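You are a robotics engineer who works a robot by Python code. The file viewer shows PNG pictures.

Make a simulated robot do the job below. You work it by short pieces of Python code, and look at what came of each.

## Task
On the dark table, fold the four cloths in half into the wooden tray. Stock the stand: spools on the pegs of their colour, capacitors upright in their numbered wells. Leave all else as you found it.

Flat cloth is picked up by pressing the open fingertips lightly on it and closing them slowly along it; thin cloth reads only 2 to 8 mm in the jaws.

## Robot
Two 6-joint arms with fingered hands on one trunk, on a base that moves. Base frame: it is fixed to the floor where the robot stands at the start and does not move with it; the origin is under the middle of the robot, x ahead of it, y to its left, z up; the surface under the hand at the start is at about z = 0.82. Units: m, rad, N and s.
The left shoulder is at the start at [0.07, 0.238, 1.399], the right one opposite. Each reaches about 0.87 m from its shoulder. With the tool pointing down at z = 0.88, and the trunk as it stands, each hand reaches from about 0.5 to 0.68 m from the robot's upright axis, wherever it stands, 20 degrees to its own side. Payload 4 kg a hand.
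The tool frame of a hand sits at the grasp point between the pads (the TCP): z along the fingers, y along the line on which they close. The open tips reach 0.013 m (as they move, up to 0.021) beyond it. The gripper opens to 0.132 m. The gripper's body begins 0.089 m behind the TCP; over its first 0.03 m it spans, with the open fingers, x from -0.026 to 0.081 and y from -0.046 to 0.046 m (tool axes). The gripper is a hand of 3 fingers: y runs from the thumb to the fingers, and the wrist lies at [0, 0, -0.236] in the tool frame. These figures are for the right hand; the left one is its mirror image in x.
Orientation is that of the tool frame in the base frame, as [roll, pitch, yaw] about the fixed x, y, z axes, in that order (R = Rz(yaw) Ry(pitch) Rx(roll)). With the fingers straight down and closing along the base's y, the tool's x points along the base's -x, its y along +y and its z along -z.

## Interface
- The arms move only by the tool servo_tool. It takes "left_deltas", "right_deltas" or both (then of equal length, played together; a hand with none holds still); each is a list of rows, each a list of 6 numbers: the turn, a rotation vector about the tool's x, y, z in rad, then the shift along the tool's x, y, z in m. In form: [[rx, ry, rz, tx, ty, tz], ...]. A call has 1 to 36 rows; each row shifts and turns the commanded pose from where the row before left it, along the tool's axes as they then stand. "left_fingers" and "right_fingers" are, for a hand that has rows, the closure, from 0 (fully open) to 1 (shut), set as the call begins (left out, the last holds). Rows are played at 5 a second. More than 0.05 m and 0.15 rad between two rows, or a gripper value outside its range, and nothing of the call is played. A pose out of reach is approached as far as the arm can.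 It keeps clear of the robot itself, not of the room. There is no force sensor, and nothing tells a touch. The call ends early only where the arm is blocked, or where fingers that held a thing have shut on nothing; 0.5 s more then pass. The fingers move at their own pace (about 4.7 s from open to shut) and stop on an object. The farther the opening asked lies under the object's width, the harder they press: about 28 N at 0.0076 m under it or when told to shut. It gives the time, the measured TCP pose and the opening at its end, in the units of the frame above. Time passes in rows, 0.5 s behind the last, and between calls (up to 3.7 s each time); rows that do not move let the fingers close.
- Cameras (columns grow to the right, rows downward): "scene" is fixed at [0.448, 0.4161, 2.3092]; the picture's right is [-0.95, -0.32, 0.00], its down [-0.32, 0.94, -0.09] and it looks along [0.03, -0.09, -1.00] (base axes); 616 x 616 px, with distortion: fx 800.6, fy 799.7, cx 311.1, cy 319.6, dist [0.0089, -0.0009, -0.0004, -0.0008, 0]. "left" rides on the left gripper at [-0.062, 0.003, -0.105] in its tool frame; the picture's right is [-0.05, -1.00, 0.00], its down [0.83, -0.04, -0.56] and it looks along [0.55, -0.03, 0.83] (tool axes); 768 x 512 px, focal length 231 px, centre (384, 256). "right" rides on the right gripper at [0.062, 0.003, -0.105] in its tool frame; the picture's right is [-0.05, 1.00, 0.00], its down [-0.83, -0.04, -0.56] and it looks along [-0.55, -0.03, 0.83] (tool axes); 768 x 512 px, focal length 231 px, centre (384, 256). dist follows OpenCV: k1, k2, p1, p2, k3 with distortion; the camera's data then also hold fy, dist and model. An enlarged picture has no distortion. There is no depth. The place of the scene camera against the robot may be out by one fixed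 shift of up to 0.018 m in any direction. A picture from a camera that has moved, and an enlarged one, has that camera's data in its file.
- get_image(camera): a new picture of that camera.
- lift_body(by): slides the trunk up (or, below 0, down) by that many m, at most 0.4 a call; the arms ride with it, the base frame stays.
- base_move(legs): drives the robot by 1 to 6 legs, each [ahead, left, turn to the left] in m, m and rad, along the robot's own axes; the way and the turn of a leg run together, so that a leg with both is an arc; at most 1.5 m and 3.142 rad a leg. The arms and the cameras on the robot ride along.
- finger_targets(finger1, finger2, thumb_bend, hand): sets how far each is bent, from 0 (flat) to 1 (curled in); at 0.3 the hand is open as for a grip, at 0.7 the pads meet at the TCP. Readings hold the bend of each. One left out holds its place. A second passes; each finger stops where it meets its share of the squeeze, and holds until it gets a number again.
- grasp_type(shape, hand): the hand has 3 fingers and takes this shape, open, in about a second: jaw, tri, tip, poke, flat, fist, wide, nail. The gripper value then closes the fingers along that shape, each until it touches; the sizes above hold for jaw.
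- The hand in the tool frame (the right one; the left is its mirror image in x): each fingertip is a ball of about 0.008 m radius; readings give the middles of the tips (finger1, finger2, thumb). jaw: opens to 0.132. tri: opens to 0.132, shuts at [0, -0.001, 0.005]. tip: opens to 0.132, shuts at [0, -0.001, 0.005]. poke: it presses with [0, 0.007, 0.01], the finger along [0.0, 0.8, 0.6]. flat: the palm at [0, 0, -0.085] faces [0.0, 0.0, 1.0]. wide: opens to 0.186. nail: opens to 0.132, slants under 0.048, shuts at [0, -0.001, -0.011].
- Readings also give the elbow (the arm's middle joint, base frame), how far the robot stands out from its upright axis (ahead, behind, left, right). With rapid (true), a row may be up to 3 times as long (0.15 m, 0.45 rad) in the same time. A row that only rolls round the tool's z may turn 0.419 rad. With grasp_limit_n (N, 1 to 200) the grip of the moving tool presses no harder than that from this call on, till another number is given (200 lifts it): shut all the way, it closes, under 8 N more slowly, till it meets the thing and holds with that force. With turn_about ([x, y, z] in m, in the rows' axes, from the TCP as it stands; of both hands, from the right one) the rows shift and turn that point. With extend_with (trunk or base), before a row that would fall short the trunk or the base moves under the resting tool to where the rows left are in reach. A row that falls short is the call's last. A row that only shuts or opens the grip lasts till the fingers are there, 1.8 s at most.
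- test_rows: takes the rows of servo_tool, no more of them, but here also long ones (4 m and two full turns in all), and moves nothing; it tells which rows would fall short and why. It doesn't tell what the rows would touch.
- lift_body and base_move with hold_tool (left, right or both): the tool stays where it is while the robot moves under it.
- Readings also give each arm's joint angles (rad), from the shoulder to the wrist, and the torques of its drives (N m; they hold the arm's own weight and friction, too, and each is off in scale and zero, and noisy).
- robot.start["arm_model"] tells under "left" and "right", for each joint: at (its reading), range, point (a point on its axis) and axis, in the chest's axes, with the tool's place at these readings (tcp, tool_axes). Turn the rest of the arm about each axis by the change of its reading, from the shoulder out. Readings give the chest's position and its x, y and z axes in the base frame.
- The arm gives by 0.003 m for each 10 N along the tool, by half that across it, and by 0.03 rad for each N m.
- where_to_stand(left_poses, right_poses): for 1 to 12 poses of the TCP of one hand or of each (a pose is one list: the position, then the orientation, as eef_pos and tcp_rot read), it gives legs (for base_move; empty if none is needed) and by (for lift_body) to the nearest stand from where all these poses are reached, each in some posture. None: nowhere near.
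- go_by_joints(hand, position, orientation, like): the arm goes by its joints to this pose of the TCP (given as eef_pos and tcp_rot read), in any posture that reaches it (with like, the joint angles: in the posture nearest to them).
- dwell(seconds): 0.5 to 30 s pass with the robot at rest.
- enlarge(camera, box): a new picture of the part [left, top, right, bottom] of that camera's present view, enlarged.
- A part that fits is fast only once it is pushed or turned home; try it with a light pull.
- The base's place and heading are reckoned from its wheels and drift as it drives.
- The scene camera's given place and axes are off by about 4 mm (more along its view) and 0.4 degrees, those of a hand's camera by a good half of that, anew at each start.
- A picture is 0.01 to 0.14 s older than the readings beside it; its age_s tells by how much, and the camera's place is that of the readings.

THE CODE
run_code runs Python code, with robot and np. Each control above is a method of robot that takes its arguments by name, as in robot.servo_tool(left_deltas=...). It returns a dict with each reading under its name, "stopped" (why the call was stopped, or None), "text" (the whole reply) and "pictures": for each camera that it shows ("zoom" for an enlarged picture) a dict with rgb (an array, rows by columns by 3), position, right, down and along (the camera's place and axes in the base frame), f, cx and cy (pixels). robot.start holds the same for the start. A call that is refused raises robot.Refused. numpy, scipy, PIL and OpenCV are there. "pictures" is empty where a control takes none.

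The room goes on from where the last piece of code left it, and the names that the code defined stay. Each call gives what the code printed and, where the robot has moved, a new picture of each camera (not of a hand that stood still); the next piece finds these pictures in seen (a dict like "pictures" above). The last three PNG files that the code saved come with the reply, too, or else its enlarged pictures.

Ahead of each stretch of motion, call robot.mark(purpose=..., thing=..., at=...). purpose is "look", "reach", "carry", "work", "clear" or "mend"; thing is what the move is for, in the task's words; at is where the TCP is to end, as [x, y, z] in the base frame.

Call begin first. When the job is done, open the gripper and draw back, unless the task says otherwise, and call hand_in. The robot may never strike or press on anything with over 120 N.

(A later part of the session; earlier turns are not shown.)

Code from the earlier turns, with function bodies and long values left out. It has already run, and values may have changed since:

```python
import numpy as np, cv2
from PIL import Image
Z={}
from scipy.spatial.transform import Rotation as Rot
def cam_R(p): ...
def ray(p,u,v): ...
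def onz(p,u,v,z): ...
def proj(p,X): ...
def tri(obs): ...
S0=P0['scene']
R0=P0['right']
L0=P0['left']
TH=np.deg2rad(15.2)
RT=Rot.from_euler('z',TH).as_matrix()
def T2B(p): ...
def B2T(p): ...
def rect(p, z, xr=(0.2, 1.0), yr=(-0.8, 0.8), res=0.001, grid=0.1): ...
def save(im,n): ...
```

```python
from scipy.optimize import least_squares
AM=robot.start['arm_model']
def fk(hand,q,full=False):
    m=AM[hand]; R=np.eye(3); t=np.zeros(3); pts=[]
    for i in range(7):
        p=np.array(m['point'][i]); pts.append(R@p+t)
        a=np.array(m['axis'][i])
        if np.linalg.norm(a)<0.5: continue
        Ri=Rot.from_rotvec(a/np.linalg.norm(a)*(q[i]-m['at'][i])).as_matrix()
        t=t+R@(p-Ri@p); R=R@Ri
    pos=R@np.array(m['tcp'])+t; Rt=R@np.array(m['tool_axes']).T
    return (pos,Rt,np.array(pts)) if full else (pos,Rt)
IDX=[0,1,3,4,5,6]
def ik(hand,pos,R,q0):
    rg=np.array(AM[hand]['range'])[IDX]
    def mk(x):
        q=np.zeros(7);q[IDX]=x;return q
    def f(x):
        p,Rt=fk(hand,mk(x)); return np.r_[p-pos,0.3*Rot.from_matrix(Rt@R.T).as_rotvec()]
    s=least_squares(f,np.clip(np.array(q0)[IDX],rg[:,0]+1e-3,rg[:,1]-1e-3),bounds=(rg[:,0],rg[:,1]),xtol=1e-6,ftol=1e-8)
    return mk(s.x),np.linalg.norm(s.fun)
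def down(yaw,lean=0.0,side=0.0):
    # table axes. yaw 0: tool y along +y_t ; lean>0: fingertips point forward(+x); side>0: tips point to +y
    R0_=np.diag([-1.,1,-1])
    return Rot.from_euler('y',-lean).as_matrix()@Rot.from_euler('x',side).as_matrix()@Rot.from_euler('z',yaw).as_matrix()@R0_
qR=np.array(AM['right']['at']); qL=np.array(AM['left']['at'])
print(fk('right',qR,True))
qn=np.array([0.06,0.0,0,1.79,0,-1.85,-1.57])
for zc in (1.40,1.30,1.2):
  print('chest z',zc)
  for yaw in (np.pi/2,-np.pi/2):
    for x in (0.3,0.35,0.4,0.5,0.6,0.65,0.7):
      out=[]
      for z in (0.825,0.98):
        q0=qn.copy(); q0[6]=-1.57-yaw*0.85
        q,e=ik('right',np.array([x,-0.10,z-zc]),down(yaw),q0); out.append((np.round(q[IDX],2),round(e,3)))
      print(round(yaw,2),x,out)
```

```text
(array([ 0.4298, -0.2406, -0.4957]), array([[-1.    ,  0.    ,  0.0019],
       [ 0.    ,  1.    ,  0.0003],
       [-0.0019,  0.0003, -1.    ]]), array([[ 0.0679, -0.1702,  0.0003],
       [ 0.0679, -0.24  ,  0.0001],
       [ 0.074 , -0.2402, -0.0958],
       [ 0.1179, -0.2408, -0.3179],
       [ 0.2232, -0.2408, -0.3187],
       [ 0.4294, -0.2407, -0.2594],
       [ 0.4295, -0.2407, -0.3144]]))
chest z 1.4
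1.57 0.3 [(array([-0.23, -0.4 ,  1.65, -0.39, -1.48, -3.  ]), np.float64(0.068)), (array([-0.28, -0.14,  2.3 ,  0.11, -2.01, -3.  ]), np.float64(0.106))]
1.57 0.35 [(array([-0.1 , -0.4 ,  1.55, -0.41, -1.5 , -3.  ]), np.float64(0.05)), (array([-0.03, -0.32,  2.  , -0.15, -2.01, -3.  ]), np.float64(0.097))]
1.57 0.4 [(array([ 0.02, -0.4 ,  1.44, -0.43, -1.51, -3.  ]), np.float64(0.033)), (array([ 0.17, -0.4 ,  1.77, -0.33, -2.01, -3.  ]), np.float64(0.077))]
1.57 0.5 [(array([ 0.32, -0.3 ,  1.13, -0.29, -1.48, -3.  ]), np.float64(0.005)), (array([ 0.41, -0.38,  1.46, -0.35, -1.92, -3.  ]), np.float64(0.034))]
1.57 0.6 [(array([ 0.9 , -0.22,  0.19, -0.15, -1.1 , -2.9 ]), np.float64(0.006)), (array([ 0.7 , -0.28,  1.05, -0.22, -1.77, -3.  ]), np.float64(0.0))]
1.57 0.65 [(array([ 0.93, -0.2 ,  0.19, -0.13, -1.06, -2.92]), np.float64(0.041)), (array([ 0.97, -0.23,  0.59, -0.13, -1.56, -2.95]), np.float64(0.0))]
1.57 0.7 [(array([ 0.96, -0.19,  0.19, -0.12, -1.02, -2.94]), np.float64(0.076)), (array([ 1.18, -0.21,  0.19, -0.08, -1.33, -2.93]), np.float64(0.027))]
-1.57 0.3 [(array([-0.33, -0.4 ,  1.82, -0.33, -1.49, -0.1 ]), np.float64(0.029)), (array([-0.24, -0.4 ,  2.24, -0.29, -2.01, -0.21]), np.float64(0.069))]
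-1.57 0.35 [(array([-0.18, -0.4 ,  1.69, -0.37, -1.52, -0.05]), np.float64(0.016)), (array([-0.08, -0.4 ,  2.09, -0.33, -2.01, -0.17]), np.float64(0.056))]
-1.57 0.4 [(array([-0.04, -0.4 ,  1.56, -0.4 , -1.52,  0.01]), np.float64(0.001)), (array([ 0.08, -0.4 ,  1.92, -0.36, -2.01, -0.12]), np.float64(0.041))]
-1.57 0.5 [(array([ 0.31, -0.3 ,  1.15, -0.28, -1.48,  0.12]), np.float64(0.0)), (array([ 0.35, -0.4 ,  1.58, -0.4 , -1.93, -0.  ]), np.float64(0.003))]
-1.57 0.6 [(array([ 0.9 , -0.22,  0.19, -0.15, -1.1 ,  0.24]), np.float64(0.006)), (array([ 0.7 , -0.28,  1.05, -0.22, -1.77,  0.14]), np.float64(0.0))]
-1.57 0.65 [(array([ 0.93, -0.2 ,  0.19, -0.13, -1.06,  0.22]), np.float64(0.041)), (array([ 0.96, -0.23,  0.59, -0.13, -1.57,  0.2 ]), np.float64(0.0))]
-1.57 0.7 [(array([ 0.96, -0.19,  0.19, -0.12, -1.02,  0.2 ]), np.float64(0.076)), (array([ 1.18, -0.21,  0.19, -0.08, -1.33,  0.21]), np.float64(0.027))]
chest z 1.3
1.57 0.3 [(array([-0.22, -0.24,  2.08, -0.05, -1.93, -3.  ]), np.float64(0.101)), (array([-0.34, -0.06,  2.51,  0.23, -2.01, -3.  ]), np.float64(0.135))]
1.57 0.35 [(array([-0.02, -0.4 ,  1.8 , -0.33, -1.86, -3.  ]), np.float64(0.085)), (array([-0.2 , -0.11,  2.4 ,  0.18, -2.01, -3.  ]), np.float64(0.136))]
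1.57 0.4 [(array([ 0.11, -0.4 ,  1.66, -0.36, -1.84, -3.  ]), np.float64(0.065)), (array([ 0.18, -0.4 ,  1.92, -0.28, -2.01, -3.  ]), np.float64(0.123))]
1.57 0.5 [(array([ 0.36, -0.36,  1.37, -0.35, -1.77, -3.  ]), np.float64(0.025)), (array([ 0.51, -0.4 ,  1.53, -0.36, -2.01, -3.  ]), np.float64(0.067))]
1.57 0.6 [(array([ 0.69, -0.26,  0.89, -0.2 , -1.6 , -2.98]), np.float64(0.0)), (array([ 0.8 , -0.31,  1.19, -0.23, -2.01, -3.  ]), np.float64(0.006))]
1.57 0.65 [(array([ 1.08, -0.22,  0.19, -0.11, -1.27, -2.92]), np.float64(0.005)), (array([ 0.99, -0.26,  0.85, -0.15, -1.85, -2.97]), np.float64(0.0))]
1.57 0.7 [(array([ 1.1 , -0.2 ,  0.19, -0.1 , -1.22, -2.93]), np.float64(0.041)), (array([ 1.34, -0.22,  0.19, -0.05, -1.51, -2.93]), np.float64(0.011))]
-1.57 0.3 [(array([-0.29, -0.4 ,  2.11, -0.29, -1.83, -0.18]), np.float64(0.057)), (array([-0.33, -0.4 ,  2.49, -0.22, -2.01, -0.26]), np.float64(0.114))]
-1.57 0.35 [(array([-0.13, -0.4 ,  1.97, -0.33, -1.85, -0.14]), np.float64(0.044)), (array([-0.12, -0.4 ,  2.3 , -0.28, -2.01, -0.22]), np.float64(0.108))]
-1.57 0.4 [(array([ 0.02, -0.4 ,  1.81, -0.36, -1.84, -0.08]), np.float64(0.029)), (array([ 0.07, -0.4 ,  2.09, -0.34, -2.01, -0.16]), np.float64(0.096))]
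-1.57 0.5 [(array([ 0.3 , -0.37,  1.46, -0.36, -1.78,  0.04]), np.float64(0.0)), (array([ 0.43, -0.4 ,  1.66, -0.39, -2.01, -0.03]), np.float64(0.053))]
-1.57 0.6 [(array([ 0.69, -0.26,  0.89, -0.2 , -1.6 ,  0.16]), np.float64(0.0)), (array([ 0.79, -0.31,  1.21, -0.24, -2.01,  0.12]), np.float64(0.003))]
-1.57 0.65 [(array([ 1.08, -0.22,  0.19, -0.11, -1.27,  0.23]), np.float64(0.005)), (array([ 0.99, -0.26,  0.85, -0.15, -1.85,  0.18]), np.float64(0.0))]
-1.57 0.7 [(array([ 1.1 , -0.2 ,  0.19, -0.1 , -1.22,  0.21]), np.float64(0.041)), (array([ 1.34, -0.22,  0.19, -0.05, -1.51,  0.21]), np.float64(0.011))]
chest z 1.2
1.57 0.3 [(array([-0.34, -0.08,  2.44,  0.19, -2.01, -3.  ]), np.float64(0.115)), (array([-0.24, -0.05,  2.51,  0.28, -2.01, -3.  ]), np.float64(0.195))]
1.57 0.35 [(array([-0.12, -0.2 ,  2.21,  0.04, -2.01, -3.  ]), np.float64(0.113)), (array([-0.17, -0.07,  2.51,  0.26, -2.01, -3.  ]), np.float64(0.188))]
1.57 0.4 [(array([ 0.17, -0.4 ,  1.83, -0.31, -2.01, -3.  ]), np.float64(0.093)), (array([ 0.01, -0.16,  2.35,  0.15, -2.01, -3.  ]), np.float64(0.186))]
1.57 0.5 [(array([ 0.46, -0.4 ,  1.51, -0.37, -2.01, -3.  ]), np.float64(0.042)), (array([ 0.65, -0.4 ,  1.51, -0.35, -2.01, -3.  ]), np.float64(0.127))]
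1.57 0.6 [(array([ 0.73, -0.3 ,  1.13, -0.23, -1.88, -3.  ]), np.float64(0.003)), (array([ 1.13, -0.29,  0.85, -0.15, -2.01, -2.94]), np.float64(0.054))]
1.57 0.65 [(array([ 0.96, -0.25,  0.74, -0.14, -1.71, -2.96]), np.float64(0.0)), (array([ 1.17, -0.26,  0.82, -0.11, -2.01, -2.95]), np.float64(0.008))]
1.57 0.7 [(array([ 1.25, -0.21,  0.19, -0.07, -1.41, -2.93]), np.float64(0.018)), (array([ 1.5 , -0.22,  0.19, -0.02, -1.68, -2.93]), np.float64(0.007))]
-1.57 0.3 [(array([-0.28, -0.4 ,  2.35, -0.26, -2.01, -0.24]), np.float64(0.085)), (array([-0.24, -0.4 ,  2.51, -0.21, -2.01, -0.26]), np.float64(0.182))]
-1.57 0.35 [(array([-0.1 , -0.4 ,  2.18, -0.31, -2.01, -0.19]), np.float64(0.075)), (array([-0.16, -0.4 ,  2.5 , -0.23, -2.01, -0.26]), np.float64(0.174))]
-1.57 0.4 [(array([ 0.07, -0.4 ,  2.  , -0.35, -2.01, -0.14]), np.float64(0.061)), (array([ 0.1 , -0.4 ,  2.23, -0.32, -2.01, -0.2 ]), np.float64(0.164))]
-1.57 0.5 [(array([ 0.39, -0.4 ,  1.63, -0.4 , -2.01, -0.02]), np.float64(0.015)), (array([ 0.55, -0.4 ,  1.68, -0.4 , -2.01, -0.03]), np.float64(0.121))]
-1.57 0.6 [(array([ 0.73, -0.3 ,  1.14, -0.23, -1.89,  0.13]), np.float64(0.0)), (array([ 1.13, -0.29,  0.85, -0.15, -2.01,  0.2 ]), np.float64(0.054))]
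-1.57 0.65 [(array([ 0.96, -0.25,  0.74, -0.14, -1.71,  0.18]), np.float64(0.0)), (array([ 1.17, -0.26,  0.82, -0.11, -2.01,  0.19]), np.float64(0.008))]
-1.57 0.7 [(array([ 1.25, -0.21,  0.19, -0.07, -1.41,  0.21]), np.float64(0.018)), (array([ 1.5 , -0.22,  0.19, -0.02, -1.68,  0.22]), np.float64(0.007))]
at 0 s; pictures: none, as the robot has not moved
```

```python
from scipy.spatial.transform import Slerp
from scipy.interpolate import PchipInterpolator
ST={'r':robot.start}
LOG=[]
def upd(r):
    ST['r']=r; LOG.append(r); 
    if r.get('stopped'): print('STOPPED',r['stopped'])
    return r
def pose(h,r=None):   # measured, table axes
    r=r or ST['r']; return B2T(r[h+'_eef_pos']), RT.T@Rot.from_euler('xyz',r[h+'_tcp_rot']).as_matrix()
def basepose(r=None):
    r=r or ST['r']; x,y,th=r['robot x, y, heading']; p=B2T([x,y,0]); return np.array([p[0],p[1],th-TH])
def chest(r=None):
    r=r or ST['r']; return B2T(r['chest position']), RT.T@np.array(r['chest axes']).T
CMD={h:pose(h) for h in ('left','right')}
def sync(*hs):
    for h in hs or ('left','right'): CMD[h]=pose(h)
def path(start,wps,n=None,v=0.04,w=0.13,ease=True,smooth=True,seg=None):
    """poses through way points; returns function of s in 0..1 and cost in rows"""
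    P=np.array([start[0]]+[np.array(a[0],float) for a in wps]); Rs=Rot.from_matrix([start[1]]+[a[1] for a in wps])
    d=np.maximum(np.linalg.norm(np.diff(P,axis=0),axis=1)/v,(Rs[:-1].inv()*Rs[1:]).magnitude()/w)+1e-6
    if seg is not None: d=np.array(seg,float)
    s=np.r_[0,np.cumsum(d)]/d.sum()
    fp=PchipInterpolator(s,P) if (smooth and len(P)>2) else (lambda t:np.stack([np.interp(t,s,P[:,i]) for i in range(3)],-1))
    sl=Slerp(s,Rs)
    return (lambda t:(fp(np.clip(t,0,1)),sl(np.clip(t,0,1)).as_matrix())),d.sum()
def timing(n,ease=True):
    w=np.ones(n)
    if ease and n>=5: w[0]=w[-1]=0.4; w[1]=w[-2]=0.8
    elif ease and n>=3: w[0]=w[-1]=0.6
    return np.cumsum(w)/w.sum()
def torows(start,Ps,Rs):
    p,R=start; rows=[]
    for p2,R2 in zip(Ps,Rs):
        rows.append([float(x) for x in np.r_[Rot.from_matrix(R.T@R2).as_rotvec(),R.T@(p2-p)]]); p,R=p2,R2
    return rows
def plan(left=None,right=None,v=0.04,w=0.13,n=None,ease=True,smooth=True,seg=None):
    F={h:path(CMD[h],wp,v=v,w=w,smooth=smooth,seg=seg) for h,wp in (('left',left),('right',right)) if wp is not None}
    if n is None:
        c=max(f[1] for f in F.values()); n=max(1,int(np.ceil(c+(1.6 if ease and c>2 else 0))))
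    while True:
        t=timing(n,ease); out={}; ok=True
        for h,(f,_) in F.items():
            Ps,Rs=f(t); rows=torows(CMD[h],Ps,Rs); a=np.array(rows)
            if np.linalg.norm(a[:,3:],axis=1).max()>0.0495 or np.linalg.norm(a[:,:3],axis=1).max()>0.149: ok=False
            out[h]=(rows,Ps,Rs)
        if ok: return out
        n+=1
def check(pl,verbose=True):
    c,C=chest()
    for h,(rows,Ps,Rs) in pl.items():
        q=np.array(ST['r'][h+'_joint angles']); es=[];qs=[]
        for p,R in zip(Ps,Rs):
            q,e=ik(h,C.T@(p-c),C.T@R,q); es.append(e); qs.append(q[IDX])
        qs=np.array(qs)
        print(h,len(rows),'rows; max ik err %.4f at %d'%(max(es),np.argmax(es)),'q end',np.round(qs[-1],2),'min',np.round(qs.min(0),2),'max',np.round(qs.max(0),2))
    r=robot.test_rows(**{h+'_deltas':pl[h][0][:36] for h in pl}); print(r['text'][:700])
def run(pl,lf=None,rf=None,quiet=False,**kw):
    n=len(next(iter(pl.values()))[0])
    for i in range(0,n,36):
        a={h+'_deltas':pl[h][0][i:i+36] for h in pl}
        if lf is not None: a['left_fingers']=float(lf)
        if rf is not None: a['right_fingers']=float(rf)
        r=upd(robot.servo_tool(**a,**kw))
        if r.get('stopped'): print(r['text']); sync(*pl.keys()); return r
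    for h in pl: CMD[h]=(pl[h][1][-1].copy(),pl[h][2][-1].copy())
    if not quiet: report(*pl.keys())
    return r
def report(*hs):
    r=ST['r']
    for h in hs or ('left','right'):
        p,R=pose(h); print(h,'pos',p,'err mm',np.round((p-CMD[h][0])*1000,1),'rot err',np.round(Rot.from_matrix(R@CMD[h][1].T).as_rotvec(),3),'w',r[h+'_gripper_width'],'tips',r[h+'_fingertips'],'\n   q',r[h+'_joint angles'],'tau',r[h+'_joint torques'])
    print('t',r['t'],'base',basepose(),'chest z',r['chest position'][2])
def mark(purpose,thing,at): robot.mark(purpose=purpose,thing=thing,at=[float(x) for x in T2B(at)])
def body(p):  # robot-frame point -> table axes
    b=basepose(); return np.r_[b[:2],0]+Rot.from_euler('z',b[2]).apply(p)
hd=basepose()[2]
pl=plan(left=[(body([0.46,0.58,1.02]),down(hd-0.5)),(body([0.56,0.30,1.01]),down(hd-1.15)),(body([0.56,0.105,1.0]),down(hd-np.pi/2))],
        right=[(body([0.54,-0.20,0.97]),down(hd-0.8)),(body([0.56,-0.105,1.0]),down(hd-np.pi/2))],v=0.045)
check(pl)
```

```text
left 20 rows; max ik err 0.0000 at 19 q end [ 0.55 -0.32  1.36 -0.29 -1.92  0.07] min [-0.13 -0.32  0.74 -0.29 -1.99  0.07] max [ 0.57  1.37  1.49  1.52 -1.35  0.88]
right 20 rows; max ik err 0.0000 at 16 q end [ 0.55 -0.33  1.36 -0.3  -1.92  0.07] min [ 0.09 -0.33  1.36 -0.3  -1.93 -1.54] max [ 0.55 -0.01  1.77 -0.01 -1.86  0.07]
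left hand would fall short: row 19, 20 (row 19: the arm would meet the robot's body; short by 0.021 m and 0.035 rad; no clear posture reaches the last pose from here; it does with the base -0.071 m ahead and -0.071 to the left; it does with the tool turned by [-0.262, 0.0, 0.0] rad about the base axes; with extend_with the robot looks for a place from which the rows are in reach)
right hand would fall short: row 17, 18, 19, 20 (row 17: the arm would meet the robot's body; short by 0.007 m and 0.052 rad; no clear posture reaches the last pose from here; it does with the base 0.0 m ahead and 0.1 to the left; it does with the tool turned by [0.192, 0.192, 0.0] rad about the base axes; with exte
at 0 s; pictures: scene
```

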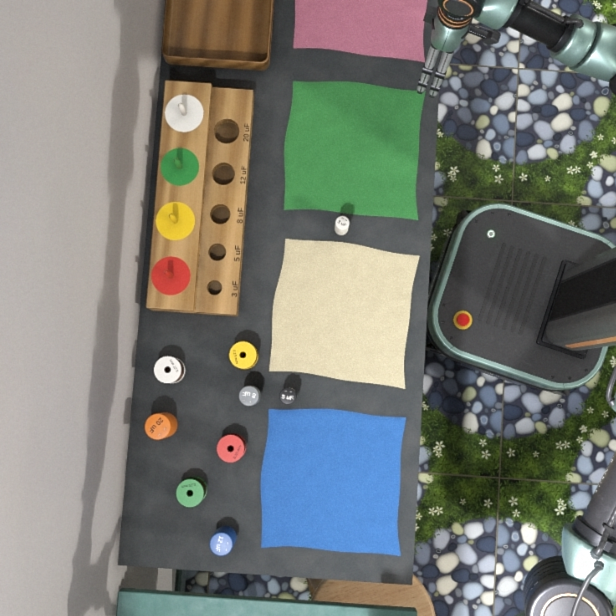

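```python
def test_pose(h,p,R,via=None):
    wps=(via or [])+[(p,R)]
    rows=torows(CMD[h],[np.array(a[0]) for a in wps],[a[1] for a in wps])
    return robot.test_rows(**{h+'_deltas':rows})
r=test_pose('right',body([0.6,-0.2,0.95]),down(hd-np.pi/2)); print({k:v for k,v in r.items() if k!='pictures'})
c,C=chest()
for side in (0,0.15,0.3):
  for z in (0.73,0.83,0.93,1.03):
    s=''
    for x in (0.45,0.5,0.54,0.58,0.62,0.66):
        R=Rot.from_euler('z',hd).as_matrix()@down(-np.pi/2,0,side); p=body([x,-0.10,z])
        q,e=ik('right',C.T@(p-c),C.T@R,np.array([0.5,-0.2,0,1.3,-0.2,-1.7,0]))
        if e>0.002: s+='  [%.2f far]      '%x; continue
        r=test_pose('right',p,R)
        t=r['text']; f='body' if 'meet' in t else ('short' if 'fall short' in t else 'ok')
        s+='  [%.2f %s %.2f %.2f]'%(x,f,q[0],q[1])
    print(side,z,s)
```

```text
{'stopped': None, 'text': 'every row is in reach\nright fingertips at the last pose, as now bent (base frame): [[0.673, -0.187, 0.946], [0.673, -0.211, 0.946], [0.524, -0.199, 0.947]]', 'every row is in reach': '', 'right fingertips at the last pose, as now bent (base frame)': [[0.673, -0.187, 0.946], [0.673, -0.211, 0.946], [0.524, -0.199, 0.947]]}
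0 0.73   [0.45 body 0.23 -0.27]  [0.50 body 0.48 -0.23]  [0.54 far]        [0.58 far]        [0.62 far]        [0.66 far]      
0 0.83   [0.45 body 0.12 -0.35]  [0.50 body 0.30 -0.30]  [0.54 body 0.46 -0.27]  [0.58 body 0.68 -0.24]  [0.62 far]        [0.66 far]      
0 0.93   [0.45 far]        [0.50 body 0.30 -0.38]  [0.54 body 0.44 -0.33]  [0.58 body 0.59 -0.28]  [0.62 ok 0.78 -0.25]  [0.66 far]      
0 1.03   [0.45 far]        [0.50 far]        [0.54 far]        [0.58 body 0.65 -0.32]  [0.62 ok 0.80 -0.28]  [0.66 ok 1.01 -0.24]
0.15 0.73   [0.45 body 0.21 -0.20]  [0.50 ok 0.44 -0.18]  [0.54 far]        [0.58 far]        [0.62 far]        [0.66 far]      
0.15 0.83   [0.45 body 0.11 -0.27]  [0.50 body 0.29 -0.23]  [0.54 ok 0.44 -0.20]  [0.58 ok 0.64 -0.18]  [0.62 far]        [0.66 far]      
0.15 0.93   [0.45 body 0.13 -0.35]  [0.50 body 0.29 -0.29]  [0.54 body 0.43 -0.25]  [0.58 ok 0.57 -0.22]  [0.62 ok 0.75 -0.19]  [0.66 far]      
0.15 1.03   [0.45 far]        [0.50 far]        [0.54 far]        [0.58 ok 0.64 -0.25]  [0.62 ok 0.78 -0.21]  [0.66 ok 0.97 -0.18]
0.3 0.73   [0.45 ok 0.21 -0.13]  [0.50 ok 0.44 -0.12]  [0.54 far]        [0.58 far]        [0.62 far]        [0.66 far]      
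0.3 0.83   [0.45 ok 0.11 -0.18]  [0.50 ok 0.28 -0.15]  [0.54 ok 0.44 -0.14]  [0.58 ok 0.63 -0.12]  [0.62 far]        [0.66 far]      
0.3 0.93   [0.45 body 0.13 -0.23]  [0.50 body 0.28 -0.19]  [0.54 ok 0.42 -0.17]  [0.58 ok 0.56 -0.14]  [0.62 ok 0.73 -0.13]  [0.66 far]      
0.3 1.03   [0.45 far]        [0.50 far]        [0.54 far]        [0.58 ok 0.62 -0.17]  [0.62 ok 0.76 -0.14]  [0.66 ok 0.94 -0.12]
at 0 s; pictures: scene
```

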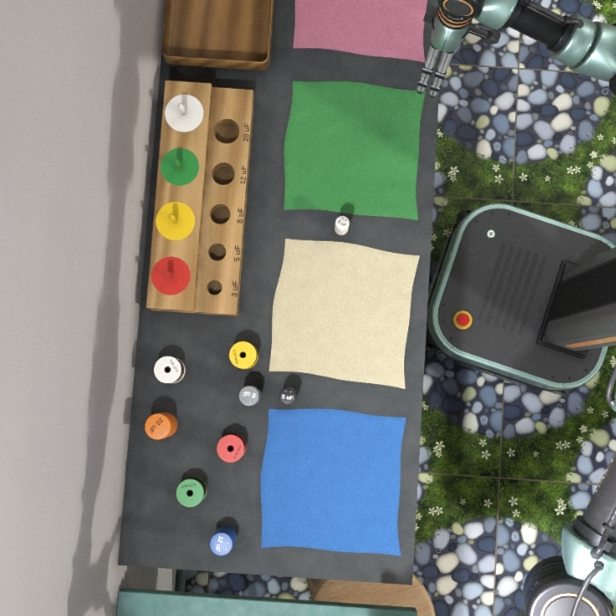

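```python
for z in (0.88,0.92,0.96,1.0,1.04,1.08,1.12):
    s=''
    for x in (0.56,0.58,0.60,0.62,0.64,0.66,0.68):
        R=down(hd-np.pi/2); p=body([x,-0.103,z])
        q,e=ik('right',C.T@(p-c),C.T@R,np.array([0.5,-0.2,0,1.3,-0.2,-1.7,0]))
        if e>0.002: s+='  [%.2f far          ]'%x; continue
        r=test_pose('right',p,R,via=[(body([0.6,-0.24,0.96]),R),(body([x,-0.2,z]),R)])
        t=r['text']; f='body' if 'meet' in t else ('shrt' if 'fall short' in t else 'ok  ')
        s+='  [%.2f %s %.2f %.2f]'%(x,f,q[0],q[1])
    print('%.2f'%(z-c[2]),s)
```

```text
-0.52   [0.56 body 0.51 -0.27]  [0.58 ok   0.60 -0.26]  [0.60 ok   0.71 -0.24]  [0.62 ok   0.86 -0.22]  [0.64 far          ]  [0.66 far          ]  [0.68 far          ]
-0.48   [0.56 body 0.51 -0.29]  [0.58 body 0.59 -0.27]  [0.60 ok   0.68 -0.26]  [0.62 ok   0.79 -0.24]  [0.64 ok   0.95 -0.22]  [0.66 far          ]  [0.68 far          ]
-0.44   [0.56 body 0.52 -0.31]  [0.58 body 0.60 -0.29]  [0.60 ok   0.68 -0.27]  [0.62 ok   0.77 -0.25]  [0.64 ok   0.88 -0.24]  [0.66 ok   1.10 -0.22]  [0.68 far          ]
-0.40   [0.56 body 0.55 -0.33]  [0.58 body 0.62 -0.31]  [0.60 ok   0.70 -0.29]  [0.62 ok   0.78 -0.26]  [0.64 ok   0.88 -0.25]  [0.66 ok   1.01 -0.23]  [0.68 far          ]
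-0.36   [0.56 far          ]  [0.58 shrt 0.66 -0.32]  [0.60 body 0.73 -0.30]  [0.62 ok   0.81 -0.28]  [0.64 ok   0.90 -0.26]  [0.66 ok   1.01 -0.24]  [0.68 ok   1.19 -0.22]
-0.32   [0.56 far          ]  [0.58 far          ]  [0.60 far          ]  [0.62 shrt 0.85 -0.28]  [0.64 ok   0.93 -0.26]  [0.66 ok   1.03 -0.24]  [0.68 ok   1.17 -0.23]
-0.28   [0.56 far          ]  [0.58 far          ]  [0.60 far          ]  [0.62 far          ]  [0.64 shrt 0.99 -0.27]  [0.66 ok   1.08 -0.25]  [0.68 ok   1.20 -0.23]
at 0 s; pictures: scene
```

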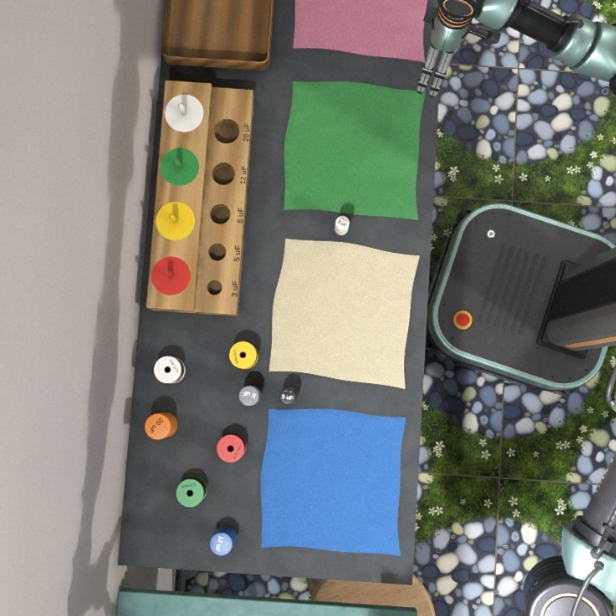

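```python
pl=plan(left=[(body([0.49,0.58,1.035]),down(hd-0.5)),(body([0.62,0.30,1.045]),down(hd-1.15)),(body([0.64,0.103,1.05]),down(hd-np.pi/2))],
        right=[(body([0.58,-0.21,0.99]),down(hd-0.8)),(body([0.64,-0.103,1.05]),down(hd-np.pi/2))],v=0.046)
check(pl)
t=robot.test_rows(left_deltas=pl['left'][0],right_deltas=pl['right'][0])['text']
if 'short' not in t:
    mark('reach','pink cloth',pl['right'][1][-1])
    r=run(pl,lf=0.6,rf=0.6)
    V1=r['pictures']; print(r['text'])
```

```text
left 20 rows; max ik err 0.0000 at 18 q end [ 0.9  -0.25  0.93 -0.16 -1.84  0.16] min [-0.08 -0.25  0.73 -0.16 -1.95  0.16] max [ 0.9   1.36  1.27  1.49 -1.36  0.84]
right 20 rows; max ik err 0.0000 at 6 q end [ 0.91 -0.26  0.92 -0.16 -1.84  0.16] min [ 0.09 -0.26  0.92 -0.16 -1.92 -1.54] max [ 0.91 -0.01  1.76 -0.01 -1.84  0.16]
every row is in reach
left fingertips at the last pose, as now bent (base frame): [[0.712, 0.091, 1.046], [0.712, 0.115, 1.046], [0.563, 0.103, 1.047]]
right fingertips at the last pose, as now bent (base frame): [[0.712, -0.09, 1.046], [0.712, -0.114, 1.046], [0.563, -0.103, 1.047]]
left pos [ 0.6437 -0.0688  1.0499] err mm [-0.6 -2.2 -0.1] rot err [-0.    -0.002 -0.002] w 0.0528 tips [[-0.0114, 0.0341, 0.0048], [0.0122, 0.0345, 0.0058], [0.0001, -0.0355, 0.004]] 
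   q [0.881, -0.262, 0.0, 0.972, -0.175, -1.861, 0.154] tau [19.07, -2.89, -2.04, 6.46, 0.17, 0.03, 0.2]
right pos [ 0.5885 -0.2668  1.0509] err mm [-2.1 -1.4  0.9] rot err [-0.003 -0.003  0.003] w 0.0519 tips [[0.012, 0.0342, 0.0051], [-0.0115, 0.0336, 0.0048], [-0.0003, -0.0349, 0.0037]] 
   q [0.876, -0.262, 0.0, 0.986, -0.178, -1.868, 0.145] tau [15.87, -3.95, 0.2, 5.62, -0.07, -0.05, 0.01]
t 5.0 base [-0.0005  0.0005 -0.2633] chest z 1.3984
t: 5.0
left_eef_pos: [0.6392, 0.1024, 1.0499]
left_tcp_rot: [3.14, 0.0, 1.571]
left_gripper_width: 0.0528
left_shape: jaw
left_bend: [0.54, 0.54, 0.54]
left_fingertips: [[-0.0114, 0.0341, 0.0048], [0.0122, 0.0345, 0.0058], [0.0001, -0.0355, 0.004]]
left_joint angles: [0.881, -0.262, 0.0, 0.972, -0.175, -1.861, 0.154]
left_joint torques: [19.07, -2.89, -2.04, 6.46, 0.17, 0.03, 0.2]
left_elbow: [0.328, 0.155, 1.225]
right_eef_pos: [0.6379, -0.1032, 1.0509]
right_tcp_rot: [3.138, 0.002, 1.576]
right_gripper_width: 0.0519
right_shape: jaw
right_bend: [0.54, 0.54, 0.54]
right_fingertips: [[0.012, 0.0342, 0.0051], [-0.0115, 0.0336, 0.0048], [-0.0003, -0.0349, 0.0037]]
right_joint angles: [0.876, -0.262, 0.0, 0.986, -0.178, -1.868, 0.145]
right_joint torques: [15.87, -3.95, 0.2, 5.62, -0.07, -0.05, 0.01]
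right_elbow: [0.327, -0.155, 1.224]
left joints allow a turn about the tool's z of: [3.142, -2.793]
right joints allow a turn about the tool's z of: [2.793, -3.142]
trunk travel left (down, up): [-0.844, 0.096]
robot x, y, heading: [-0.0006, 0.0004, 0.002]
stands out: [0.71, 0.24, 0.3, 0.3]
chest position: [0.0051, -0.0001, 1.3984]
chest axes: [[1.0, 0.0, -0.0037], [0.0, 1.0, 0.0001], [0.0037, -0.0001, 1.0]]
at 5 s; pictures: scene, right, left
```

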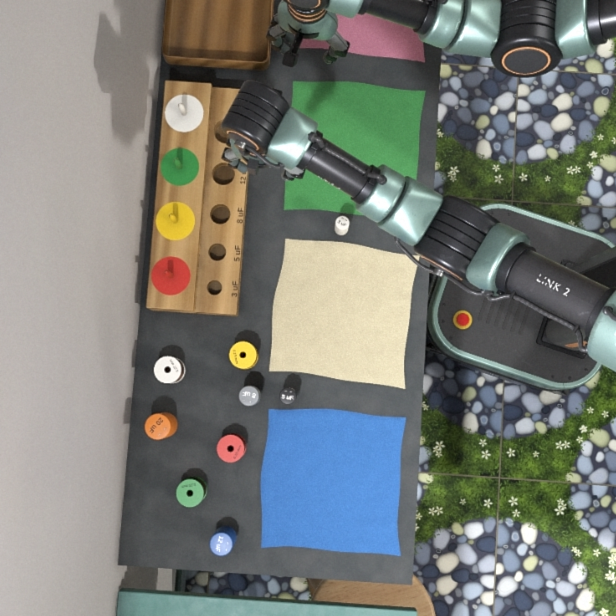

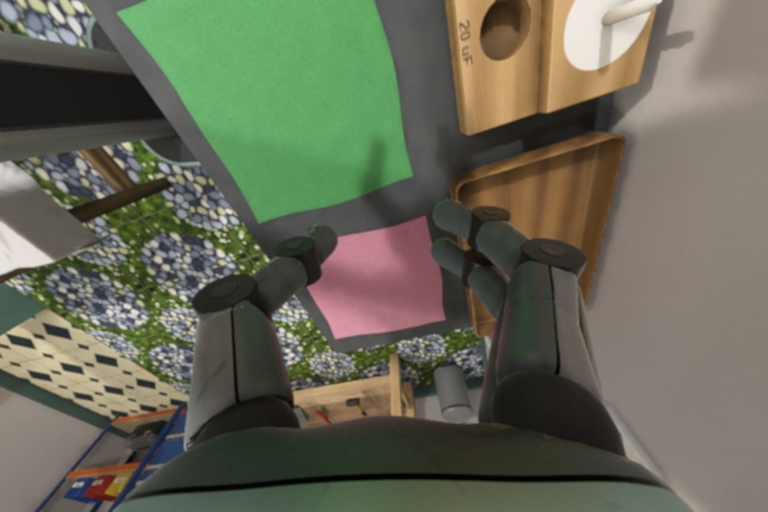

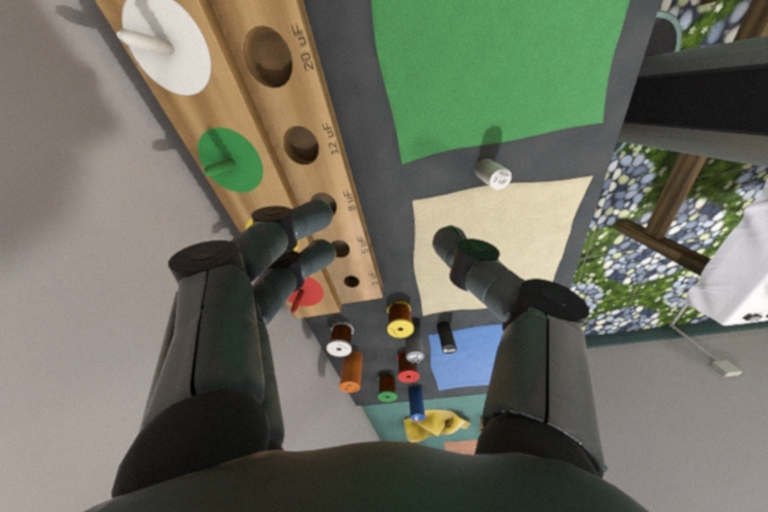

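```python
def zoom(cam,box): return robot.enlarge(camera=cam,box=[int(b) for b in box])['pictures']['zoom']
def img(cam): return robot.get_image(camera=cam)['pictures'][cam]
A={}
A['L1']=img('left'); A['R1']=img('right'); A['S1']=img('scene')
A['L1a']=zoom('left',[100,0,340,200])
A['L1b']=zoom('left',[270,260,510,430])
A['R1a']=zoom('right',[420,0,680,220])
for k in ('L1','R1'): print(A[k]['position'],V1['left' if k[0]=='L' else 'right']['position'])
for k in ('L1a','L1b','R1a'): print({a:(b if a!='rgb' else b.shape) for a,b in A[k].items()})
```

```text
Traceback (most recent call last):
  File "code11", line 9, in <module>
    for k in ('L1','R1'): print(A[k]['position'],V1['left' if k[0]=='L' else 'right']['position'])
                                                 ~~^^^^^^^^^^^^^^^^^^^^^^^^^^^^^^^^^^
KeyError: 'left'
at 5 s; pictures: 095_zoom.png, 096_zoom.png, 097_zoom.png
```

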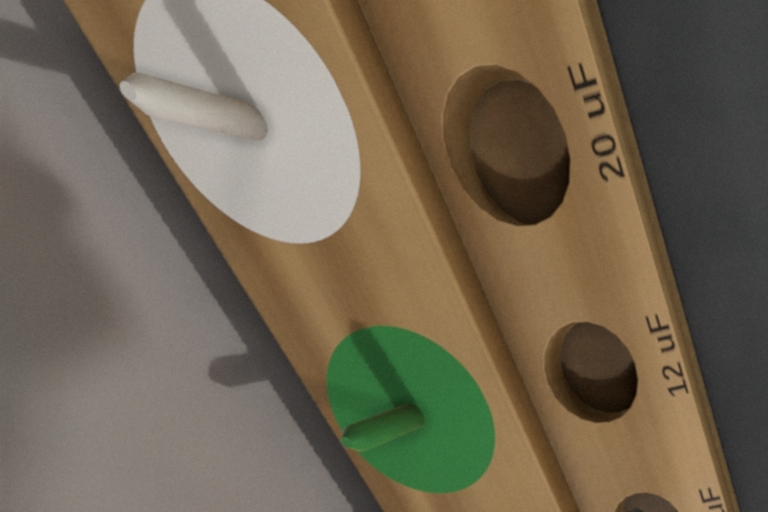

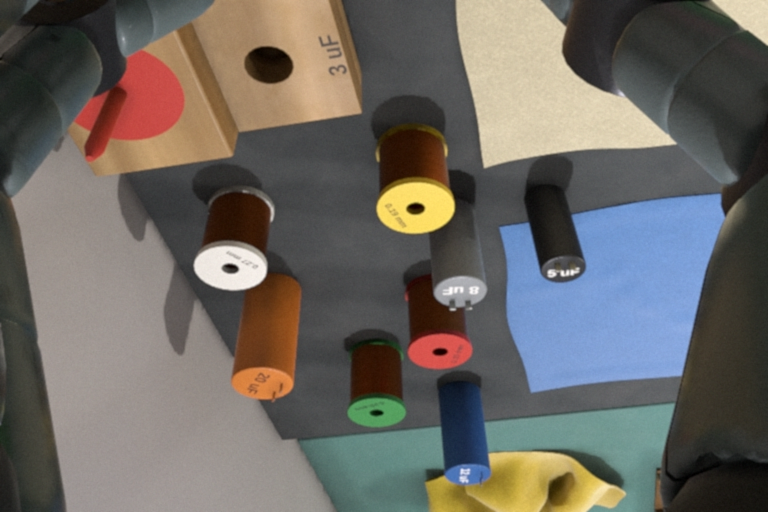

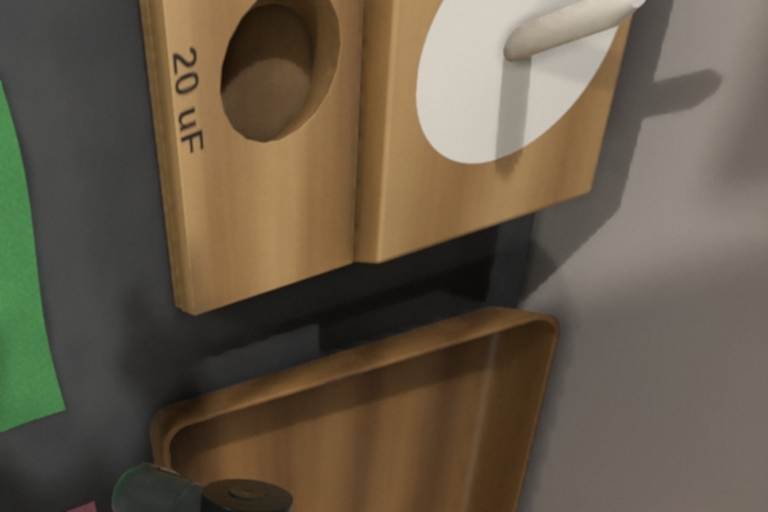

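```python
def corner(p,uv,win=4):
    g=cv2.cvtColor(p['rgb'],cv2.COLOR_RGB2LAB).astype(np.float32)
    u,v=int(round(uv[0])),int(round(uv[1]))
    pt=g[max(0,v-win-2):v+win+3,max(0,u-win-2):u+win+3].reshape(-1,3); pt=pt-pt.mean(0)
    ax=np.linalg.svd(pt,full_matrices=False)[2][0]
    gg=np.ascontiguousarray(g@ax.astype(np.float32))
    c=cv2.cornerSubPix(gg,np.array([[uv]],np.float32),(win,win),(-1,-1),(3,50,0.001))
    return c[0,0].astype(float)
def zcorner(cam,full,X,half=48):
    uv=proj(full,X)[0]; H,W=full['rgb'].shape[:2]
    hw=half*W/H
    l=int(np.clip(uv[0]-hw,0,W-2*hw)); t=int(np.clip(uv[1]-half,0,H-2*half))
    z=zoom(cam,[l,t,l+2*hw,t+2*half]); u=proj(z,X)[0]
    u=corner(z,u,win=30); u=corner(z,u,win=14)
    return z,u
CORN=dict(g_fr=(0.6735,-0.134),g_nr=(0.431,-0.194),g_nl=(0.362,0.045),g_fl=(0.609,0.106),c_fr=(0.588,0.160),c_nr=(0.338,0.108),c_fl=(0.534,0.404),p_fl=(0.695,-0.197),b_fr=(0.513,0.471),b_fl=(0.443,0.711),b_nr=(0.269,0.404),b_nl=(0.2,0.643),c_nl=(0.287,0.354),p_nl=(0.448,-0.25),p_nr=(0.506,-0.487),p_fr=(0.75,-0.44))
vis=dict(left=['g_fl','g_nl','c_fr','c_nr','c_fl','b_fr','b_fl'],right=['g_fr','g_nr','g_nl','p_fl','p_nr','p_fr'],scene=['g_fr','g_nr','g_nl','g_fl','c_fr','c_fl','c_nl','b_fr','b_fl','b_nr','b_nl','p_nl'])
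OBS=[]; tiles=[]
for cam,key in (('left','L1'),('right','R1'),('scene','S1')):
    for n in vis[cam]:
        X=np.r_[CORN[n],0.82]
        z,u=zcorner(cam,A[key],X,half=52 if cam=='scene' else 43)
        OBS.append((cam,n,z,u)); 
        im=z['rgb'].copy(); cv2.circle(im,(int(u[0]*16),int(u[1]*16)),48,(255,0,0),1,cv2.LINE_AA,4)
        im=cv2.copyMakeBorder(im,60,60,60,60,0); t=im[int(u[1]):int(u[1])+120,int(u[0]):int(u[0])+120].copy(); cv2.putText(t,cam[0]+' '+n,(2,12),0,0.4,(255,255,0)); tiles.append(t)
        print(cam,n,B2T(onz(z,u[0]+.5,u[1]+.5,0.82))[:2])
while len(tiles)%9: tiles.append(np.zeros_like(tiles[0]))
save(np.vstack([np.hstack(tiles[i:i+9]) for i in range(0,len(tiles),9)]),'t.png')
```

```text
left g_fl [ 0.622  -0.0547]
left g_nl [ 0.363  -0.0499]
left c_fr [ 0.6158 -0.0001]
left c_nr [0.354  0.0162]
left c_fl [0.6303 0.2546]
left b_fr [0.627 0.321]
left b_fl [0.6242 0.573 ]
right g_fr [ 0.6214 -0.3035]
right g_nr [ 0.3685 -0.2998]
right g_nl [ 0.3611 -0.0516]
right p_fl [ 0.625  -0.3682]
right p_nr [ 0.3626 -0.605 ]
right p_fr [ 0.6149 -0.6184]
scene g_fr [ 0.6127 -0.3078]
scene g_nr [ 0.3578 -0.3044]
scene g_nl [ 0.359  -0.0523]
scene g_fl [ 0.6138 -0.0557]
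scene c_fr [ 0.6073 -0.0012]
scene c_fl [0.6216 0.25  ]
scene c_nl [0.3678 0.2672]
scene b_fr [0.6178 0.3199]
scene b_fl [0.6145 0.5712]
scene b_nr [0.3635 0.3193]
scene b_nl [0.3603 0.5705]
scene p_nl [ 0.3621 -0.3606]
at 5 s; pictures: t.png
```

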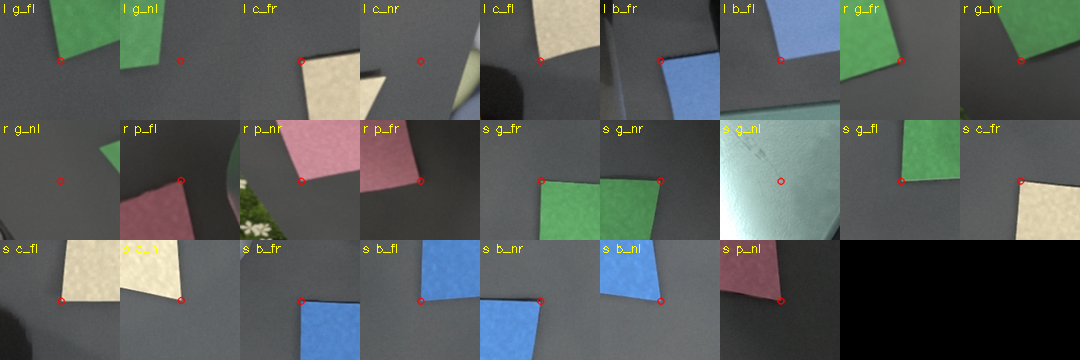

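```python
fix={('left','g_nl'):(-22,4),('left','c_nr'):(-35,16),('right','g_nl'):(40,-33)}
O2=[]
for cam,n,z,u in OBS:
    if (cam,n)==('scene','g_nl'): continue
    if (cam,n) in fix: u=corner(z,u+np.array(fix[(cam,n)]),14)
    O2.append((cam,n,{k:v for k,v in z.items() if k!='rgb'},u+0.5))
for cam,p,lst in (('right',R0,dict(g_nr=(440,191),g_fr=(469,361),g_fl=(677,325),p_nl=(376,216),p_fl=(424,371),p_nr=(148,276))),('left',L0,dict(b_nl=(502,207),b_nr=(708,167))),('scene',S0,dict(g_nl=(418,220),c_nr=(420,255)))):
    for n,uv in lst.items():
        u=corner(p,uv,3); O2.append((cam,n,{k:v for k,v in p.items() if k!='rgb'},u+0.5))
CAL={c:np.zeros(6) for c in ('left','right','scene')}
def cal(p,cam,c=None):
    c=CAL[cam] if c is None else c
    R=cam_R(p); R2=R@Rot.from_rotvec(c[3:]).as_matrix(); q=dict(p)
    q['position']=np.array(p['position'])+R@c[:3]; q['right'],q['down'],q['along']=R2.T
    return q
names=sorted({o[1] for o in O2})
def res(x,pr=False):
    C_={'left':x[0:6],'right':x[6:12],'scene':x[12:18]}; zt=x[18]; P={n:np.r_[x[19+2*i:21+2*i],zt] for i,n in enumerate(names)}
    r=[]
    for cam,n,p,u in O2:
        sc=p['f']/(800 if cam=='scene' else 231)
        e=(proj(cal(p,cam,C_[cam]),P[n])[0]-u)/sc
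        if pr: print(cam,n,round(sc,1),np.round(e,2))
        r+=list(e/(0.4 if sc>2 else 0.7))
    for c_ in ('left','right'): r+=list(C_[c_]/np.r_[[0.0015]*3,[0.003]*3])
    r+=list(C_['scene']/np.r_[[0.009]*3,[0.005]*3])
    return np.array(r)
x0=np.r_[np.zeros(18),0.82,np.array([CORN[n] for n in names]).ravel()]
s=least_squares(res,x0,x_scale=0.001); res(s.x,True)
cov=np.linalg.inv(s.jac.T@s.jac); sd=np.sqrt(np.diag(cov))
print(s.x[:18].reshape(3,6),'\n',sd[:18].reshape(3,6),'\nz',s.x[18],sd[18])
CAL={'left':s.x[0:6],'right':s.x[6:12],'scene':s.x[12:18]}; ZT=s.x[18]
CP={n:B2T(np.r_[s.x[19+2*i:21+2*i],ZT]) for i,n in enumerate(names)}
for n in names: print(n,CP[n])
```

```text
left g_fl 6.0 [0.03 0.13]
left g_nl 6.0 [-0.11  0.03]
left c_fr 6.0 [0.07 0.15]
left c_nr 6.0 [0.05 0.05]
left c_fl 6.0 [-0.11 -0.58]
left b_fr 6.0 [0.1  0.23]
left b_fl 6.0 [0.12 0.13]
right g_fr 6.0 [-0.    0.17]
right g_nr 6.0 [ 0.25 -0.05]
right g_nl 6.0 [-0.15  0.09]
right p_fl 6.0 [-0.   -0.08]
right p_nr 6.0 [ 0.1  -0.19]
right p_fr 6.0 [0. 0.]
scene g_fr 5.9 [0.08 0.1 ]
scene g_nr 5.9 [-0.12  0.17]
scene g_fl 5.9 [ 0.06 -0.2 ]
scene c_fr 5.9 [-0.04 -0.2 ]
scene c_fl 5.9 [-0.    0.36]
scene c_nl 5.9 [0. 0.]
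scene b_fr 5.9 [-0.05 -0.13]
scene b_fl 5.9 [-0.07 -0.05]
scene b_nr 5.9 [ 0.14 -0.04]
scene b_nl 5.9 [0.08 0.06]
scene p_nl 5.9 [0.04 0.09]
right g_nr 1.0 [-0.21 -0.5 ]
right g_fr 1.0 [0.39 0.59]
right g_fl 1.0 [0.05 0.21]
right p_nl 1.0 [-0.1  0.1]
right p_fl 1.0 [-0.21 -0.02]
right p_nr 1.0 [-0.15 -0.06]
left b_nl 1.0 [ 0.09 -0.22]
left b_nr 1.0 [-0.16 -0.37]
scene g_nl 1.0 [-0.27 -0.4 ]
scene c_nr 1.0 [-0.18 -0.16]
[[ 0.0005 -0.0004  0.0018 -0.0011  0.0006 -0.0031]
 [-0.0009  0.0008 -0.0017 -0.0005  0.0022 -0.0015]
 [-0.0038 -0.0046  0.0082 -0.0029 -0.0031 -0.0011]] 
 [[0.001  0.001  0.0011 0.0017 0.0021 0.0018]
 [0.0006 0.0009 0.0011 0.0019 0.0015 0.0016]
 [0.0054 0.0052 0.0025 0.0033 0.0036 0.0013]] 
z 0.8214542906722136 0.0012154653698021464
b_fl [0.6221 0.5692 0.8215]
b_fr [0.6257 0.3191 0.8215]
b_nl [0.3691 0.5681 0.8215]
b_nr [0.3726 0.3183 0.8215]
c_fl [0.6294 0.2505 0.8215]
c_fr [0.6156 0.     0.8215]
c_nl [0.3773 0.2667 0.8215]
c_nr [0.3633 0.017  0.8215]
g_fl [ 0.622  -0.0541  0.8215]
g_fr [ 0.6211 -0.3036  0.8215]
g_nl [ 0.3701 -0.0508  0.8215]
g_nr [ 0.3685 -0.3002  0.8215]
p_fl [ 0.6249 -0.368   0.8215]
p_fr [ 0.6155 -0.6191  0.8215]
p_nl [ 0.3726 -0.356   0.8215]
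p_nr [ 0.3632 -0.6054  0.8215]
at 5 s; pictures: none, as the robot has not moved
```

```python
Sb=cal(Z['b']['pictures']['zoom'],'scene'); Sa=cal(Z['a']['pictures']['zoom'],'scene'); Sc=cal(Z['c']['pictures']['zoom'],'scene')
Lb=cal(A['L1b'],'left'); La=cal(A['L1a'],'left'); Ra=cal(A['R1a'],'right'); L1=cal(A['L1'],'left'); R1=cal(A['R1'],'right')
OBJ={}
for n,a,b in [('yellow',(415.5,208.5),(338.5,83)),('white',(230.5,268.5),(160,118)),('red',(440.5,352),(309,305)),('green',(376.5,412.5),(213.5,410.5)),('20',(263,383),(136,252)),('12',(467,473),(288,530)),('8',(460,290),(354,179)),('5',(563,268),(444,180))]:
    X,e=tri([(Lb,*a),(Sb,*b)]); OBJ[n]=B2T(X); print(n,OBJ[n],'h %.4f'%(X[2]-0.82),np.round(e,4))
X,e=tri([(L1,499.5,178.5),(Sa,563,372)]); OBJ['3']=B2T(X); print('3',OBJ['3'],e)
for n,o in dict(w20=[(La,507,146),(Sa,301,162)],w12=[(La,591,372),(Sa,294,259)],w3=[(Lb,269,65),(Sa,272,519)],pegw=[(La,128,90),(Sa,197,103)],pegg=[(La,345,440),(Sa,186,228)],pegr=[(Lb,90,158),(Sa,163,484)],
                cfr=[(Ra,195,314),(Sa,361,68)],cbr=[(Ra,591,190),(Sa,160,46)],cmid=[(Ra,379,263),(Sa,265,53)]).items():
    X,e=tri(o); print(n,B2T(X),np.round(e,4))
S1=cal(A['S1'],'scene')
ims=[rect(p,0.862,xr=(0.6,0.95),yr=(-0.68,-0.25),res=0.0007,grid=0.05) for p in (cal(S0,'scene'),R1)]
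save(np.hstack(ims),'t.png')
```

```text
yellow [0.6754 0.2249 0.8694] h 0.0494 [0.0002 0.0002]
white [0.8078 0.2597 0.8697] h 0.0497 [0.0001 0.0001]
red [0.6854 0.3919 0.8697] h 0.0497 [0. 0.]
green [0.7513 0.4739 0.8694] h 0.0494 [0.0004 0.0004]
20 [0.8124 0.3595 0.8954] h 0.0754 [0.0005 0.0005]
12 [0.688  0.5537 0.8882] h 0.0682 [0.0007 0.0007]
8 [0.6581 0.296  0.8823] h 0.0623 [0.0007 0.0007]
5 [0.5904 0.2926 0.8779] h 0.0579 [0.0001 0.0001]
3 [ 0.5125 -0.0251  0.8715] [np.float64(0.00042623080305814206), np.float64(0.00042623080305812)]
w20 [ 0.7355 -0.1886  0.8542] [0.0006 0.0006]
w12 [ 0.7354 -0.1077  0.8552] [0.0006 0.0006]
w3 [0.737  0.105  0.8553] [0.0001 0.0001]
pegw [ 0.8097 -0.2078  0.9255] [0.0008 0.0008]
pegg [ 0.8117 -0.1095  0.9228] [0.0012 0.0012]
pegr [0.8136 0.0911 0.9215] [0.0004 0.0004]
cfr [ 0.6912 -0.2669  0.8611] [0.0002 0.0002]
cbr [ 0.8525 -0.269   0.8746] [0.0011 0.0011]
cmid [ 0.7676 -0.2686  0.8762] [0.0003 0.0003]
at 5 s; pictures: t.png
```

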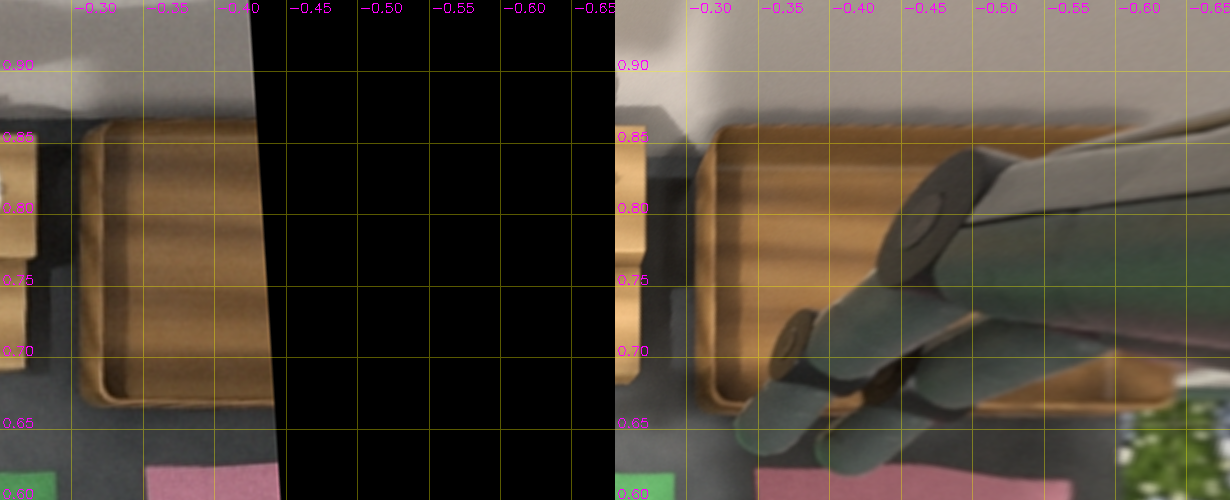

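```python
print('feet behind',B2T(onz(R1,171,183,0.0)),B2T(onz(L1,615,226,0.0)),'bench',B2T(onz(R1,393,355,0.0)))
print('cloth hem',B2T(tri([(R1,97,240),(R1,97,240),(cal(L0,'left'),673,378)])[0]))
def leg(frm,to):
    th=to[2]-frm[2]; d=Rot.from_euler('z',-frm[2]).apply([to[0]-frm[0],to[1]-frm[1],0])[:2]
    V=np.eye(2) if abs(th)<1e-6 else np.array([[np.sin(th),-(1-np.cos(th))],[1-np.cos(th),np.sin(th)]])/th
    a=np.linalg.solve(V,d); return [float(a[0]),float(a[1]),float(th)]
def carry_cmd(fn):
    c0,C0=chest(); b0=basepose(); z0=c0[2]
    r=upd(fn()); b1=basepose(); dz=chest()[0][2]-z0
    Rz=Rot.from_euler('z',b1[2]-b0[2]).as_matrix()
    for h in CMD:
        p,R=CMD[h]; CMD[h]=(Rz@(p-np.r_[b0[:2],0])+np.r_[b1[:2],dz],Rz@R)
    return r
def drive(*tos):
    f=basepose(); legs=[]
    for t in tos: legs.append(leg(f,t)); f=t
    r=carry_cmd(lambda:robot.base_move(legs=legs)); print('legs',np.round(legs,3),'->',basepose()); return r
def lift(by): return carry_cmd(lambda:robot.lift_body(by=float(by)))
foot=B2T(onz(R1,171,183,0.0))
if foot[0]<-0.43:
    mark('reach','pink cloth',[0.52,-0.59,1.05])
    r=drive((-0.12,-0.487,0.0))
    if not r['stopped']:
        A['L2']=img('left');A['R2']=img('right')
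        mark('reach','pink cloth',[0.52,-0.59,0.96])
        r=lift(-0.09)
    report()
```

```text
feet behind [-0.4982 -0.205   0.    ] [-0.4914  0.6957  0.    ] bench [ 0.1388 -1.9291  0.    ]
cloth hem [-0.5227 -0.2661  0.5079]
legs [[-0.055 -0.5    0.263]] -> [-0.1199 -0.4831 -0.0003]
left pos [ 0.5194 -0.3836  0.9612] err mm [-0.8 -3.2  0.8] rot err [-0.    -0.004 -0.002] w 0.0528 tips [[-0.0114, 0.0341, 0.0048], [0.0122, 0.0345, 0.0058], [0.0001, -0.0355, 0.004]] 
   q [0.883, -0.262, 0.0, 0.974, -0.175, -1.862, 0.152] tau [18.86, -3.28, -1.82, 6.24, 0.13, 0.13, 0.21]
right pos [ 0.5179 -0.5896  0.9621] err mm [-2.2 -3.3  1.7] rot err [ 0.002 -0.002  0.004] w 0.0519 tips [[0.012, 0.0342, 0.0051], [-0.0115, 0.0336, 0.0048], [-0.0003, -0.0349, 0.0037]] 
   q [0.88, -0.26, 0.0, 0.983, -0.173, -1.869, 0.145] tau [15.69, -3.56, 0.21, 5.1, -0.02, 0.13, 0.06]
t 10.1 base [-0.1199 -0.4832 -0.0003] chest z 1.3088
at 10 s; pictures: scene, right, left
```

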